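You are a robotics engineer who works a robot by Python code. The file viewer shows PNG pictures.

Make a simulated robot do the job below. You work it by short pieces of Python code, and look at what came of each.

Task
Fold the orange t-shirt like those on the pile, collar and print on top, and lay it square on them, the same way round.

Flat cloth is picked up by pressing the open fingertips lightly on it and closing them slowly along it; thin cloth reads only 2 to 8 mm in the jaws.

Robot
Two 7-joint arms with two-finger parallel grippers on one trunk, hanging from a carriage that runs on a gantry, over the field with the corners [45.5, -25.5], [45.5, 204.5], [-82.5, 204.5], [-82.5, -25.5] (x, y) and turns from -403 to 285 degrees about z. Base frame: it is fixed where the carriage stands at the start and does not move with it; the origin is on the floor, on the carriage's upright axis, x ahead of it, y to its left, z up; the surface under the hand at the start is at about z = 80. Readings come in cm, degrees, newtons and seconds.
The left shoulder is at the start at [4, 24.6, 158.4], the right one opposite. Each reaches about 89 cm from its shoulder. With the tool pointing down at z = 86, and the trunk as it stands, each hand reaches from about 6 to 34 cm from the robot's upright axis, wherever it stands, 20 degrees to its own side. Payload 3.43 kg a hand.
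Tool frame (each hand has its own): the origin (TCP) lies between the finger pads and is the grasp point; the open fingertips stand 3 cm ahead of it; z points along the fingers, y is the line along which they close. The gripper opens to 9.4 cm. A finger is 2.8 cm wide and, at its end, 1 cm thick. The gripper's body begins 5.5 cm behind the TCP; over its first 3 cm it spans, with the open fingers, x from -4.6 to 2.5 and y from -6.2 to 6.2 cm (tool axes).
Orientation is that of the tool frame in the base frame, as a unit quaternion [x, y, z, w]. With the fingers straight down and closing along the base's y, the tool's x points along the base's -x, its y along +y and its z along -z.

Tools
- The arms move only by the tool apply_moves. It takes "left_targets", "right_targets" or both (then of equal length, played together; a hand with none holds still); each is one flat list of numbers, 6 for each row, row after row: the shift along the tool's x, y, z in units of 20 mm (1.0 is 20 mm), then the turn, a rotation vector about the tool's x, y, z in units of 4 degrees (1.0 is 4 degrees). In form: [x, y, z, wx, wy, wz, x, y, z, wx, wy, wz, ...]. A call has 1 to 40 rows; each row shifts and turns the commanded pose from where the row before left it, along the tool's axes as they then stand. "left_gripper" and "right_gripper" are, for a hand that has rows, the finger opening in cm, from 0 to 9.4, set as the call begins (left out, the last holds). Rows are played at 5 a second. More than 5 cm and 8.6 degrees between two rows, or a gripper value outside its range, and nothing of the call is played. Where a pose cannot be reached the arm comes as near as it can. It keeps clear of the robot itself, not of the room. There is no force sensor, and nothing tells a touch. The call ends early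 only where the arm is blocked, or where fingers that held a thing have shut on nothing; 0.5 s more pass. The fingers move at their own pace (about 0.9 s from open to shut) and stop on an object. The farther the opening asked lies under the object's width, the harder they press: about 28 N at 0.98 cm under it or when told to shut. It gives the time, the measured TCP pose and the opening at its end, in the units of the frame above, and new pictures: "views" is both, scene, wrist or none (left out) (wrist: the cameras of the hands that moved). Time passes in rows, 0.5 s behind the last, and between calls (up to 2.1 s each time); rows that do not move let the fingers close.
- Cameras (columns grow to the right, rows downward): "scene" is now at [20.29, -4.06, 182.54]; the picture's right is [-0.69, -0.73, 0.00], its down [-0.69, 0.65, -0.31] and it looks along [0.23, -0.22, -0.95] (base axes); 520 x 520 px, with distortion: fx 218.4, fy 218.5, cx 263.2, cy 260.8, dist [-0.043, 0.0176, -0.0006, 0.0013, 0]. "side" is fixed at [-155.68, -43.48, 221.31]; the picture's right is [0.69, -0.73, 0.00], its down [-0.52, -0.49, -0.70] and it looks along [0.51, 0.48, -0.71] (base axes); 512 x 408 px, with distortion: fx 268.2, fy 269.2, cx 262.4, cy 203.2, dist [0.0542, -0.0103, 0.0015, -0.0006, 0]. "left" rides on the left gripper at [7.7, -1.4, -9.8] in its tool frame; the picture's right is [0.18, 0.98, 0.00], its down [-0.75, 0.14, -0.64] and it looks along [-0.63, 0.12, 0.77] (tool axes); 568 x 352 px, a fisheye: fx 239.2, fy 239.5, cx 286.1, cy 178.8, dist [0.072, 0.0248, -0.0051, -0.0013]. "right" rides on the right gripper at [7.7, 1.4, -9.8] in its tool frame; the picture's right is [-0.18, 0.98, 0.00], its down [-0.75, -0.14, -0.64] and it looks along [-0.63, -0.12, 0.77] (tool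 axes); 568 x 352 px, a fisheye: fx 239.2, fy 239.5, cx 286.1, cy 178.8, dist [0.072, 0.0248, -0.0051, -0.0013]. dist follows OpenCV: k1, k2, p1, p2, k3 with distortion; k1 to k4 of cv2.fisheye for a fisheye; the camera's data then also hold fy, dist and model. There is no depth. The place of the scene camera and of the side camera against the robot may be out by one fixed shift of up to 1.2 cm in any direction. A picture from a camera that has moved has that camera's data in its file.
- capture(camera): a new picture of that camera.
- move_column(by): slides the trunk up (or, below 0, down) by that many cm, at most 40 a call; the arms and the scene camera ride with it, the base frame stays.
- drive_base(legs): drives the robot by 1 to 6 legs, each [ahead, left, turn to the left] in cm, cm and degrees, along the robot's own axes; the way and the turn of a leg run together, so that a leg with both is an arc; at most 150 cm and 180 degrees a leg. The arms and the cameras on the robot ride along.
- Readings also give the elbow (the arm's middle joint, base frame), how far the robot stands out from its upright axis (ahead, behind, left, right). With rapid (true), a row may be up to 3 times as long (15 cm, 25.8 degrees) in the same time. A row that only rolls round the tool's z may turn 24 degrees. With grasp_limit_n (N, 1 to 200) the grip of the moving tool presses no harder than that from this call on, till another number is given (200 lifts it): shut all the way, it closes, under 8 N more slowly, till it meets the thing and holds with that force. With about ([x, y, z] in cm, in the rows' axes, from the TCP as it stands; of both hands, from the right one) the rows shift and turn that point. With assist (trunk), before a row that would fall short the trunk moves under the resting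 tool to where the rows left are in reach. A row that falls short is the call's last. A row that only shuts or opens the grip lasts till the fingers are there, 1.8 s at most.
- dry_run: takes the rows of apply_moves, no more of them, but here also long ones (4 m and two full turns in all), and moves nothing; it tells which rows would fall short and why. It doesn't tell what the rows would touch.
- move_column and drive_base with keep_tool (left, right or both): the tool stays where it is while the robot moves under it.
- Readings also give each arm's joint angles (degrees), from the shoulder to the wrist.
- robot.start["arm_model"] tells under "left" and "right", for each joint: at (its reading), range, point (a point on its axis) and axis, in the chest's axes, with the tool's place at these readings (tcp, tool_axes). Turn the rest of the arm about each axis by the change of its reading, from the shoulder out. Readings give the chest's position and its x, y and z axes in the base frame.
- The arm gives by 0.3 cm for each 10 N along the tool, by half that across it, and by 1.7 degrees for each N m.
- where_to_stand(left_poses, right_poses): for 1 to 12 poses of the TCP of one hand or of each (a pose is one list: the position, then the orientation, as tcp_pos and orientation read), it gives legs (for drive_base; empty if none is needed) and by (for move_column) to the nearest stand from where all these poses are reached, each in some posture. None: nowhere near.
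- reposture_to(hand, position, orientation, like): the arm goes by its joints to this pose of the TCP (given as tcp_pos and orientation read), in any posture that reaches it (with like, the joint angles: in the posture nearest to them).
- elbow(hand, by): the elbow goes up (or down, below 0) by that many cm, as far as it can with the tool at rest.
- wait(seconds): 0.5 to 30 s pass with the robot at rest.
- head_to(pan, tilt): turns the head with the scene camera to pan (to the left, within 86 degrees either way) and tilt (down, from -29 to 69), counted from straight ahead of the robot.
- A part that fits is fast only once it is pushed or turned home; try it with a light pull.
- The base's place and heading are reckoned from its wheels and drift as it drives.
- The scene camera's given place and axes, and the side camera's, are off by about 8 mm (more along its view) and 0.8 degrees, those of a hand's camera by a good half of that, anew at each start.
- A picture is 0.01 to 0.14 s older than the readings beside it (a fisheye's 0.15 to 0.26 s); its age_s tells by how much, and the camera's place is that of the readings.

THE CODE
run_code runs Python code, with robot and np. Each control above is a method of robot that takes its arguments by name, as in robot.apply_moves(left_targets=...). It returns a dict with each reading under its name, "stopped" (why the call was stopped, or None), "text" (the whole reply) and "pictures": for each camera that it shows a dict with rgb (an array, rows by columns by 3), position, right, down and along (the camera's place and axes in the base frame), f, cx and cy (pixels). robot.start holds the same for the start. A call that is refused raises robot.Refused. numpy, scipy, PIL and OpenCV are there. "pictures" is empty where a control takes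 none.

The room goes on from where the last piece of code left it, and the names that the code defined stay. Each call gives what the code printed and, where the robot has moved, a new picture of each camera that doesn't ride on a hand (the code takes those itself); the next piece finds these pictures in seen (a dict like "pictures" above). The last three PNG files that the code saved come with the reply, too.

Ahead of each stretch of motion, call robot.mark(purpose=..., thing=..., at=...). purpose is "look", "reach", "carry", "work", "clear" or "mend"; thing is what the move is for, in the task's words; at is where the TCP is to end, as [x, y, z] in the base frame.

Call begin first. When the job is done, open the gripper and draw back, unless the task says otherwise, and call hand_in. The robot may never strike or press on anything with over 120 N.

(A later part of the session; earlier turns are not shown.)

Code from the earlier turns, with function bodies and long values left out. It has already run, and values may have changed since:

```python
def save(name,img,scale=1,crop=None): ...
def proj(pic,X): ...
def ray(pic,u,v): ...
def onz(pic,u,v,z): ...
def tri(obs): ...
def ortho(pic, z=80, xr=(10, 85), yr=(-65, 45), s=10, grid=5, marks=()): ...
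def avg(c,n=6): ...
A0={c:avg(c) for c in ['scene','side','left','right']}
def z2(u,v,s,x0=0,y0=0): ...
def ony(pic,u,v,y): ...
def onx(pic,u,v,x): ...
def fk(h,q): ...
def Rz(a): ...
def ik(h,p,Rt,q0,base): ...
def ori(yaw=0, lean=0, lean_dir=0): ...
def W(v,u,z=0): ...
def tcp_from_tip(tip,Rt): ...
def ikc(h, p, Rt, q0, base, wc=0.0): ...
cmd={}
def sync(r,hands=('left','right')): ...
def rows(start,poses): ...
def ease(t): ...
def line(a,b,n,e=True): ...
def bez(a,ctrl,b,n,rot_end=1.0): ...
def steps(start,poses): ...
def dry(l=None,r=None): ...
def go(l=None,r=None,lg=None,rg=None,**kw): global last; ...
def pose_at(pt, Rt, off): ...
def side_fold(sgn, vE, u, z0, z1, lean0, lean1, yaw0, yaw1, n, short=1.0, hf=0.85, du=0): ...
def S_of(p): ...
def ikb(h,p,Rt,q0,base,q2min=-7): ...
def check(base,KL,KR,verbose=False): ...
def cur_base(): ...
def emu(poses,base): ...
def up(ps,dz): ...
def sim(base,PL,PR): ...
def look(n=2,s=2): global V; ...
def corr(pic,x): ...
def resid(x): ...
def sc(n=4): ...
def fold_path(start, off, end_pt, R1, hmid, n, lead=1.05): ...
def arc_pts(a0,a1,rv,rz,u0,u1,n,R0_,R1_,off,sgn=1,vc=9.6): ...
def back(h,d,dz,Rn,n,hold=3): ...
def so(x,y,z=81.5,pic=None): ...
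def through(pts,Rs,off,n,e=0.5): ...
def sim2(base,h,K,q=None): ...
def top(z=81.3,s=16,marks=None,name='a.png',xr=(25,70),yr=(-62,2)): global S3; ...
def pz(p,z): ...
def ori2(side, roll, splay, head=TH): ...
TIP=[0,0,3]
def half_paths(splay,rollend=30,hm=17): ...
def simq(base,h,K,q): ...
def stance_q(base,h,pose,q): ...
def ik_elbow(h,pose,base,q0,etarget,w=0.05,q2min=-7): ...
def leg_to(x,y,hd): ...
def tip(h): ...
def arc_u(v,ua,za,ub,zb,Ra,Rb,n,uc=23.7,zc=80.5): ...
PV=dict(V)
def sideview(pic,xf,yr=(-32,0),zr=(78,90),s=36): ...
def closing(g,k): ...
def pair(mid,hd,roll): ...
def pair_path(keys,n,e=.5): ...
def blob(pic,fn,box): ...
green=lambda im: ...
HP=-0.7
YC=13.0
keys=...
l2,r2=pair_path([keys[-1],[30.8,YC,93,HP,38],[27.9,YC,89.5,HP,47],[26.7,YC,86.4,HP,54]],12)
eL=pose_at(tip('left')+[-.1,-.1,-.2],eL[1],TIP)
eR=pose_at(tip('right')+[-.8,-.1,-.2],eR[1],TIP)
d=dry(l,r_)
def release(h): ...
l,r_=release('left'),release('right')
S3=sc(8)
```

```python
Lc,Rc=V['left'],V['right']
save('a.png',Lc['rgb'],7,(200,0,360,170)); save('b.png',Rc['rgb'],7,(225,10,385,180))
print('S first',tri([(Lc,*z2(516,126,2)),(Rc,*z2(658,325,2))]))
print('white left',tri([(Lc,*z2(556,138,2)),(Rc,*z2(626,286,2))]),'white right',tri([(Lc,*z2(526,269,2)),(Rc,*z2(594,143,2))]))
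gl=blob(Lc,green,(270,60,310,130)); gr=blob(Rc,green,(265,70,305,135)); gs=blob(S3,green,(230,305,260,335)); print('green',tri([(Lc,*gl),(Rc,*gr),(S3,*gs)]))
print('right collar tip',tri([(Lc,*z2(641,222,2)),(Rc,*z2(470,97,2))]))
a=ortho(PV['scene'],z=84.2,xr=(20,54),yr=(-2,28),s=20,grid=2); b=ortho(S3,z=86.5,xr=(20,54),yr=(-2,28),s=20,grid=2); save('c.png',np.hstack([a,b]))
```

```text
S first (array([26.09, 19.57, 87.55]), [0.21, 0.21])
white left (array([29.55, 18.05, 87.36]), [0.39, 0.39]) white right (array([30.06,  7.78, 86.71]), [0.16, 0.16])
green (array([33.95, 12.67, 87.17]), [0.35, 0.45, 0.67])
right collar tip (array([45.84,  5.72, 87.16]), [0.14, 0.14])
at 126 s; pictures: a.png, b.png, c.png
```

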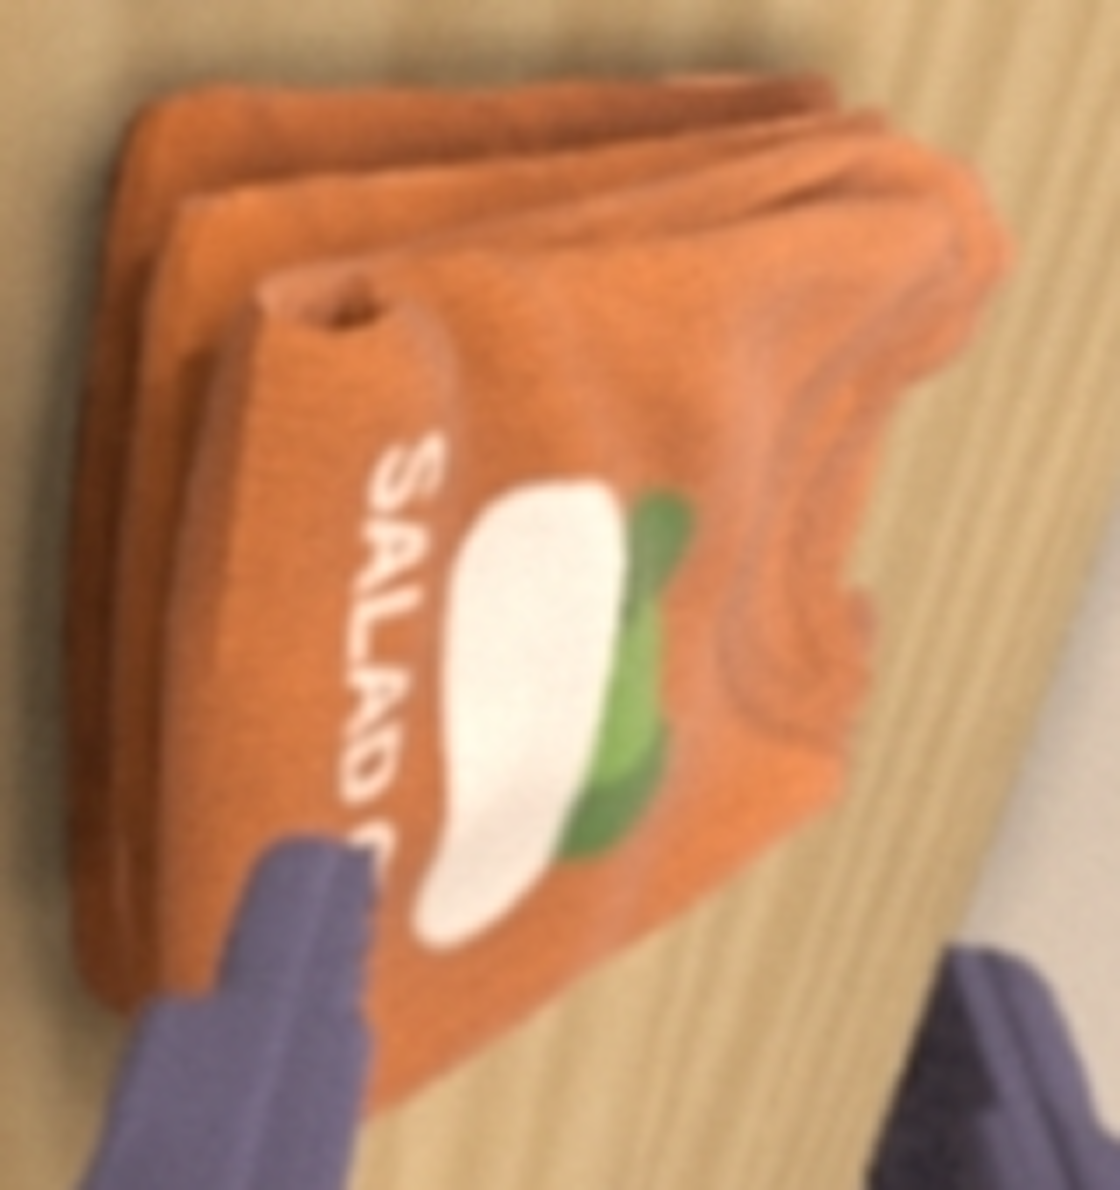

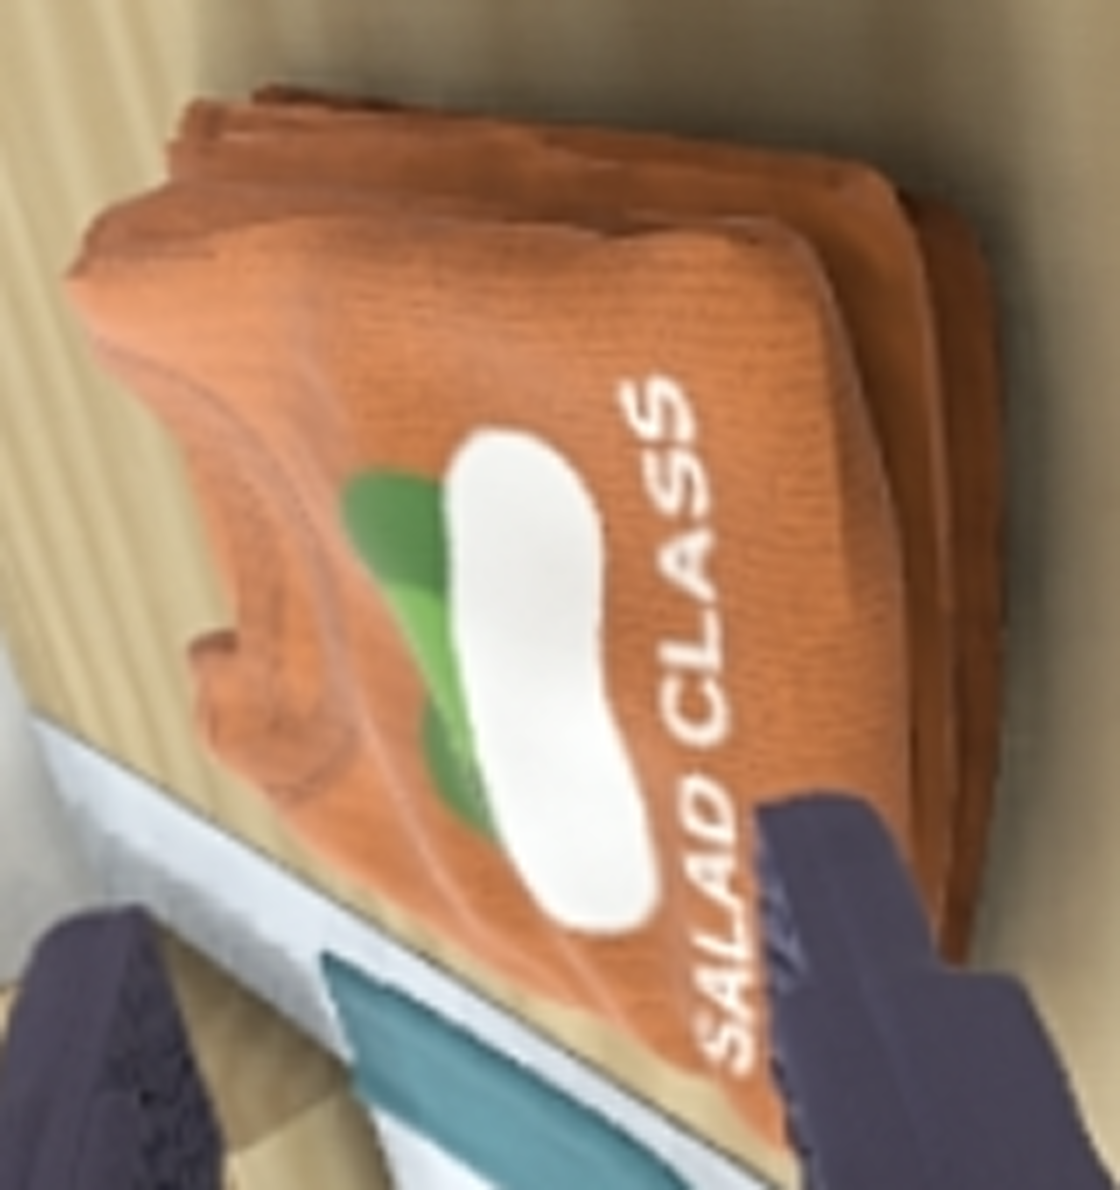

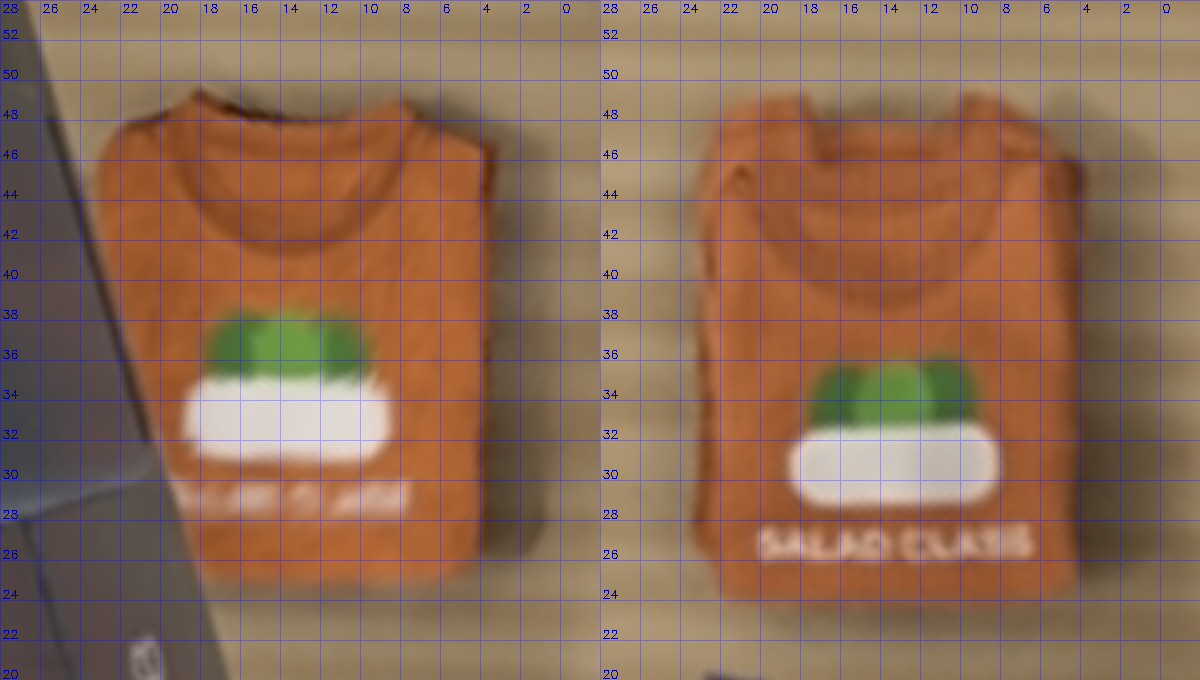

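```python
sd=avg('side',6)
a=A0['side']['rgb'][70:250,210:500]; b=sd['rgb'][70:250,210:500]
save('a.png',np.vstack([a,b]),4)
```

```text
at 126 s; pictures: a.png
```

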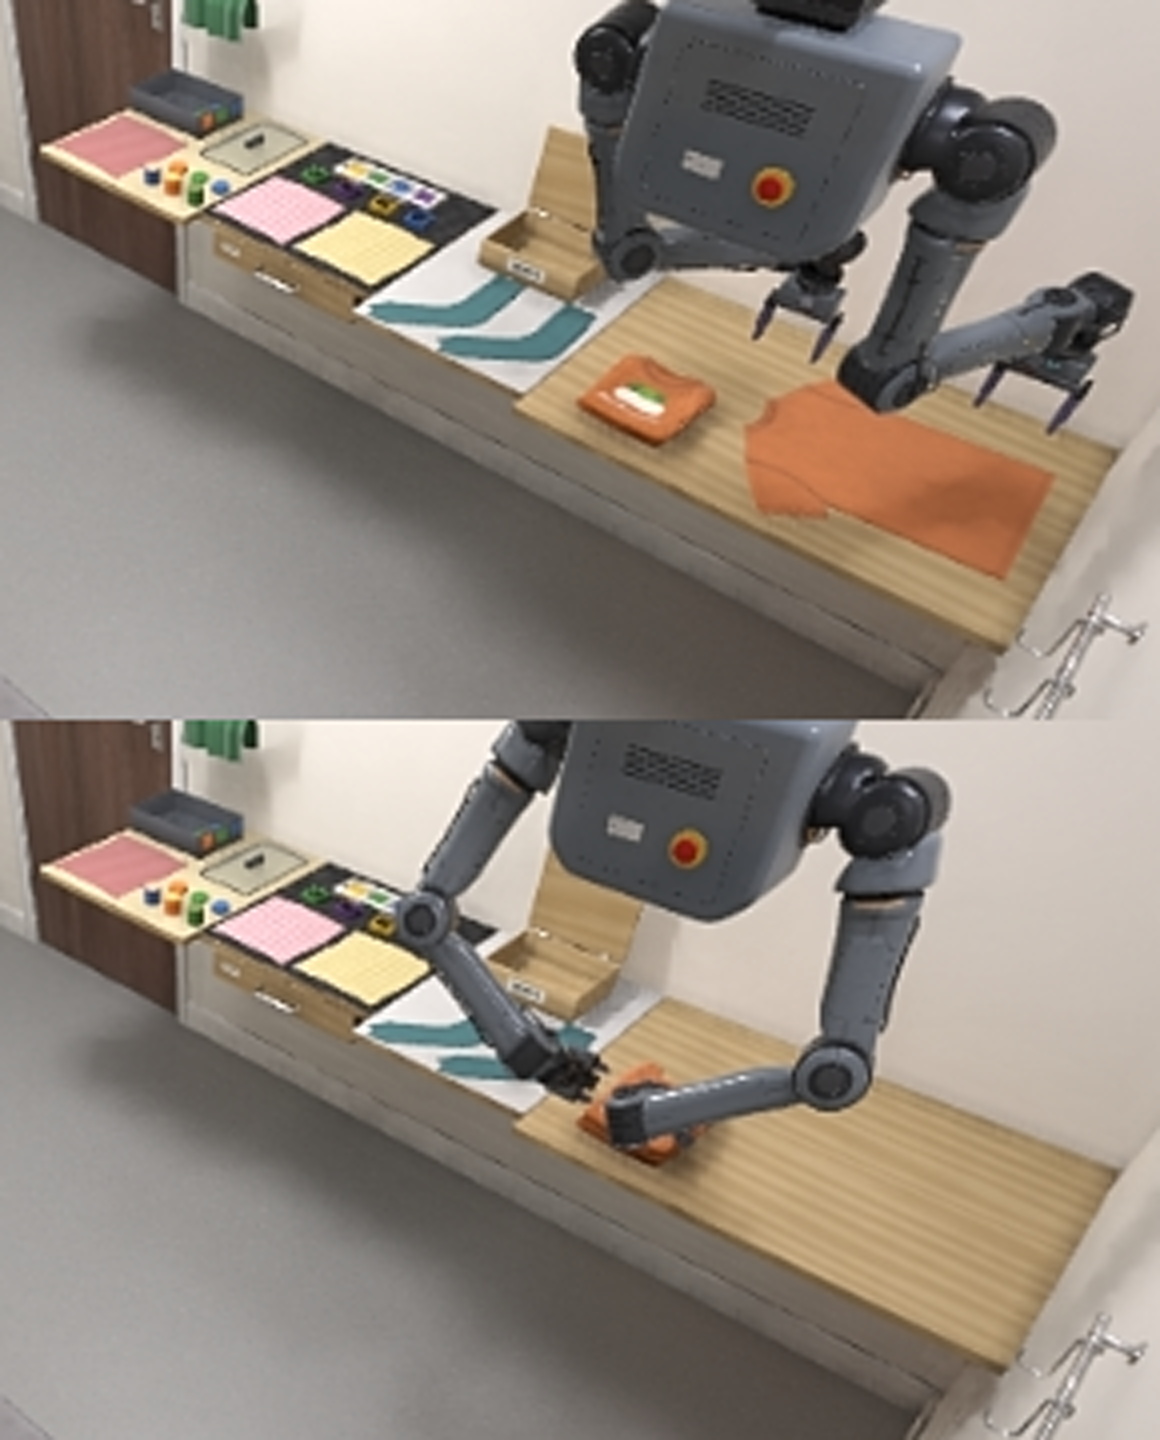

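Request:
hand_in()

```text
Handed in.
```

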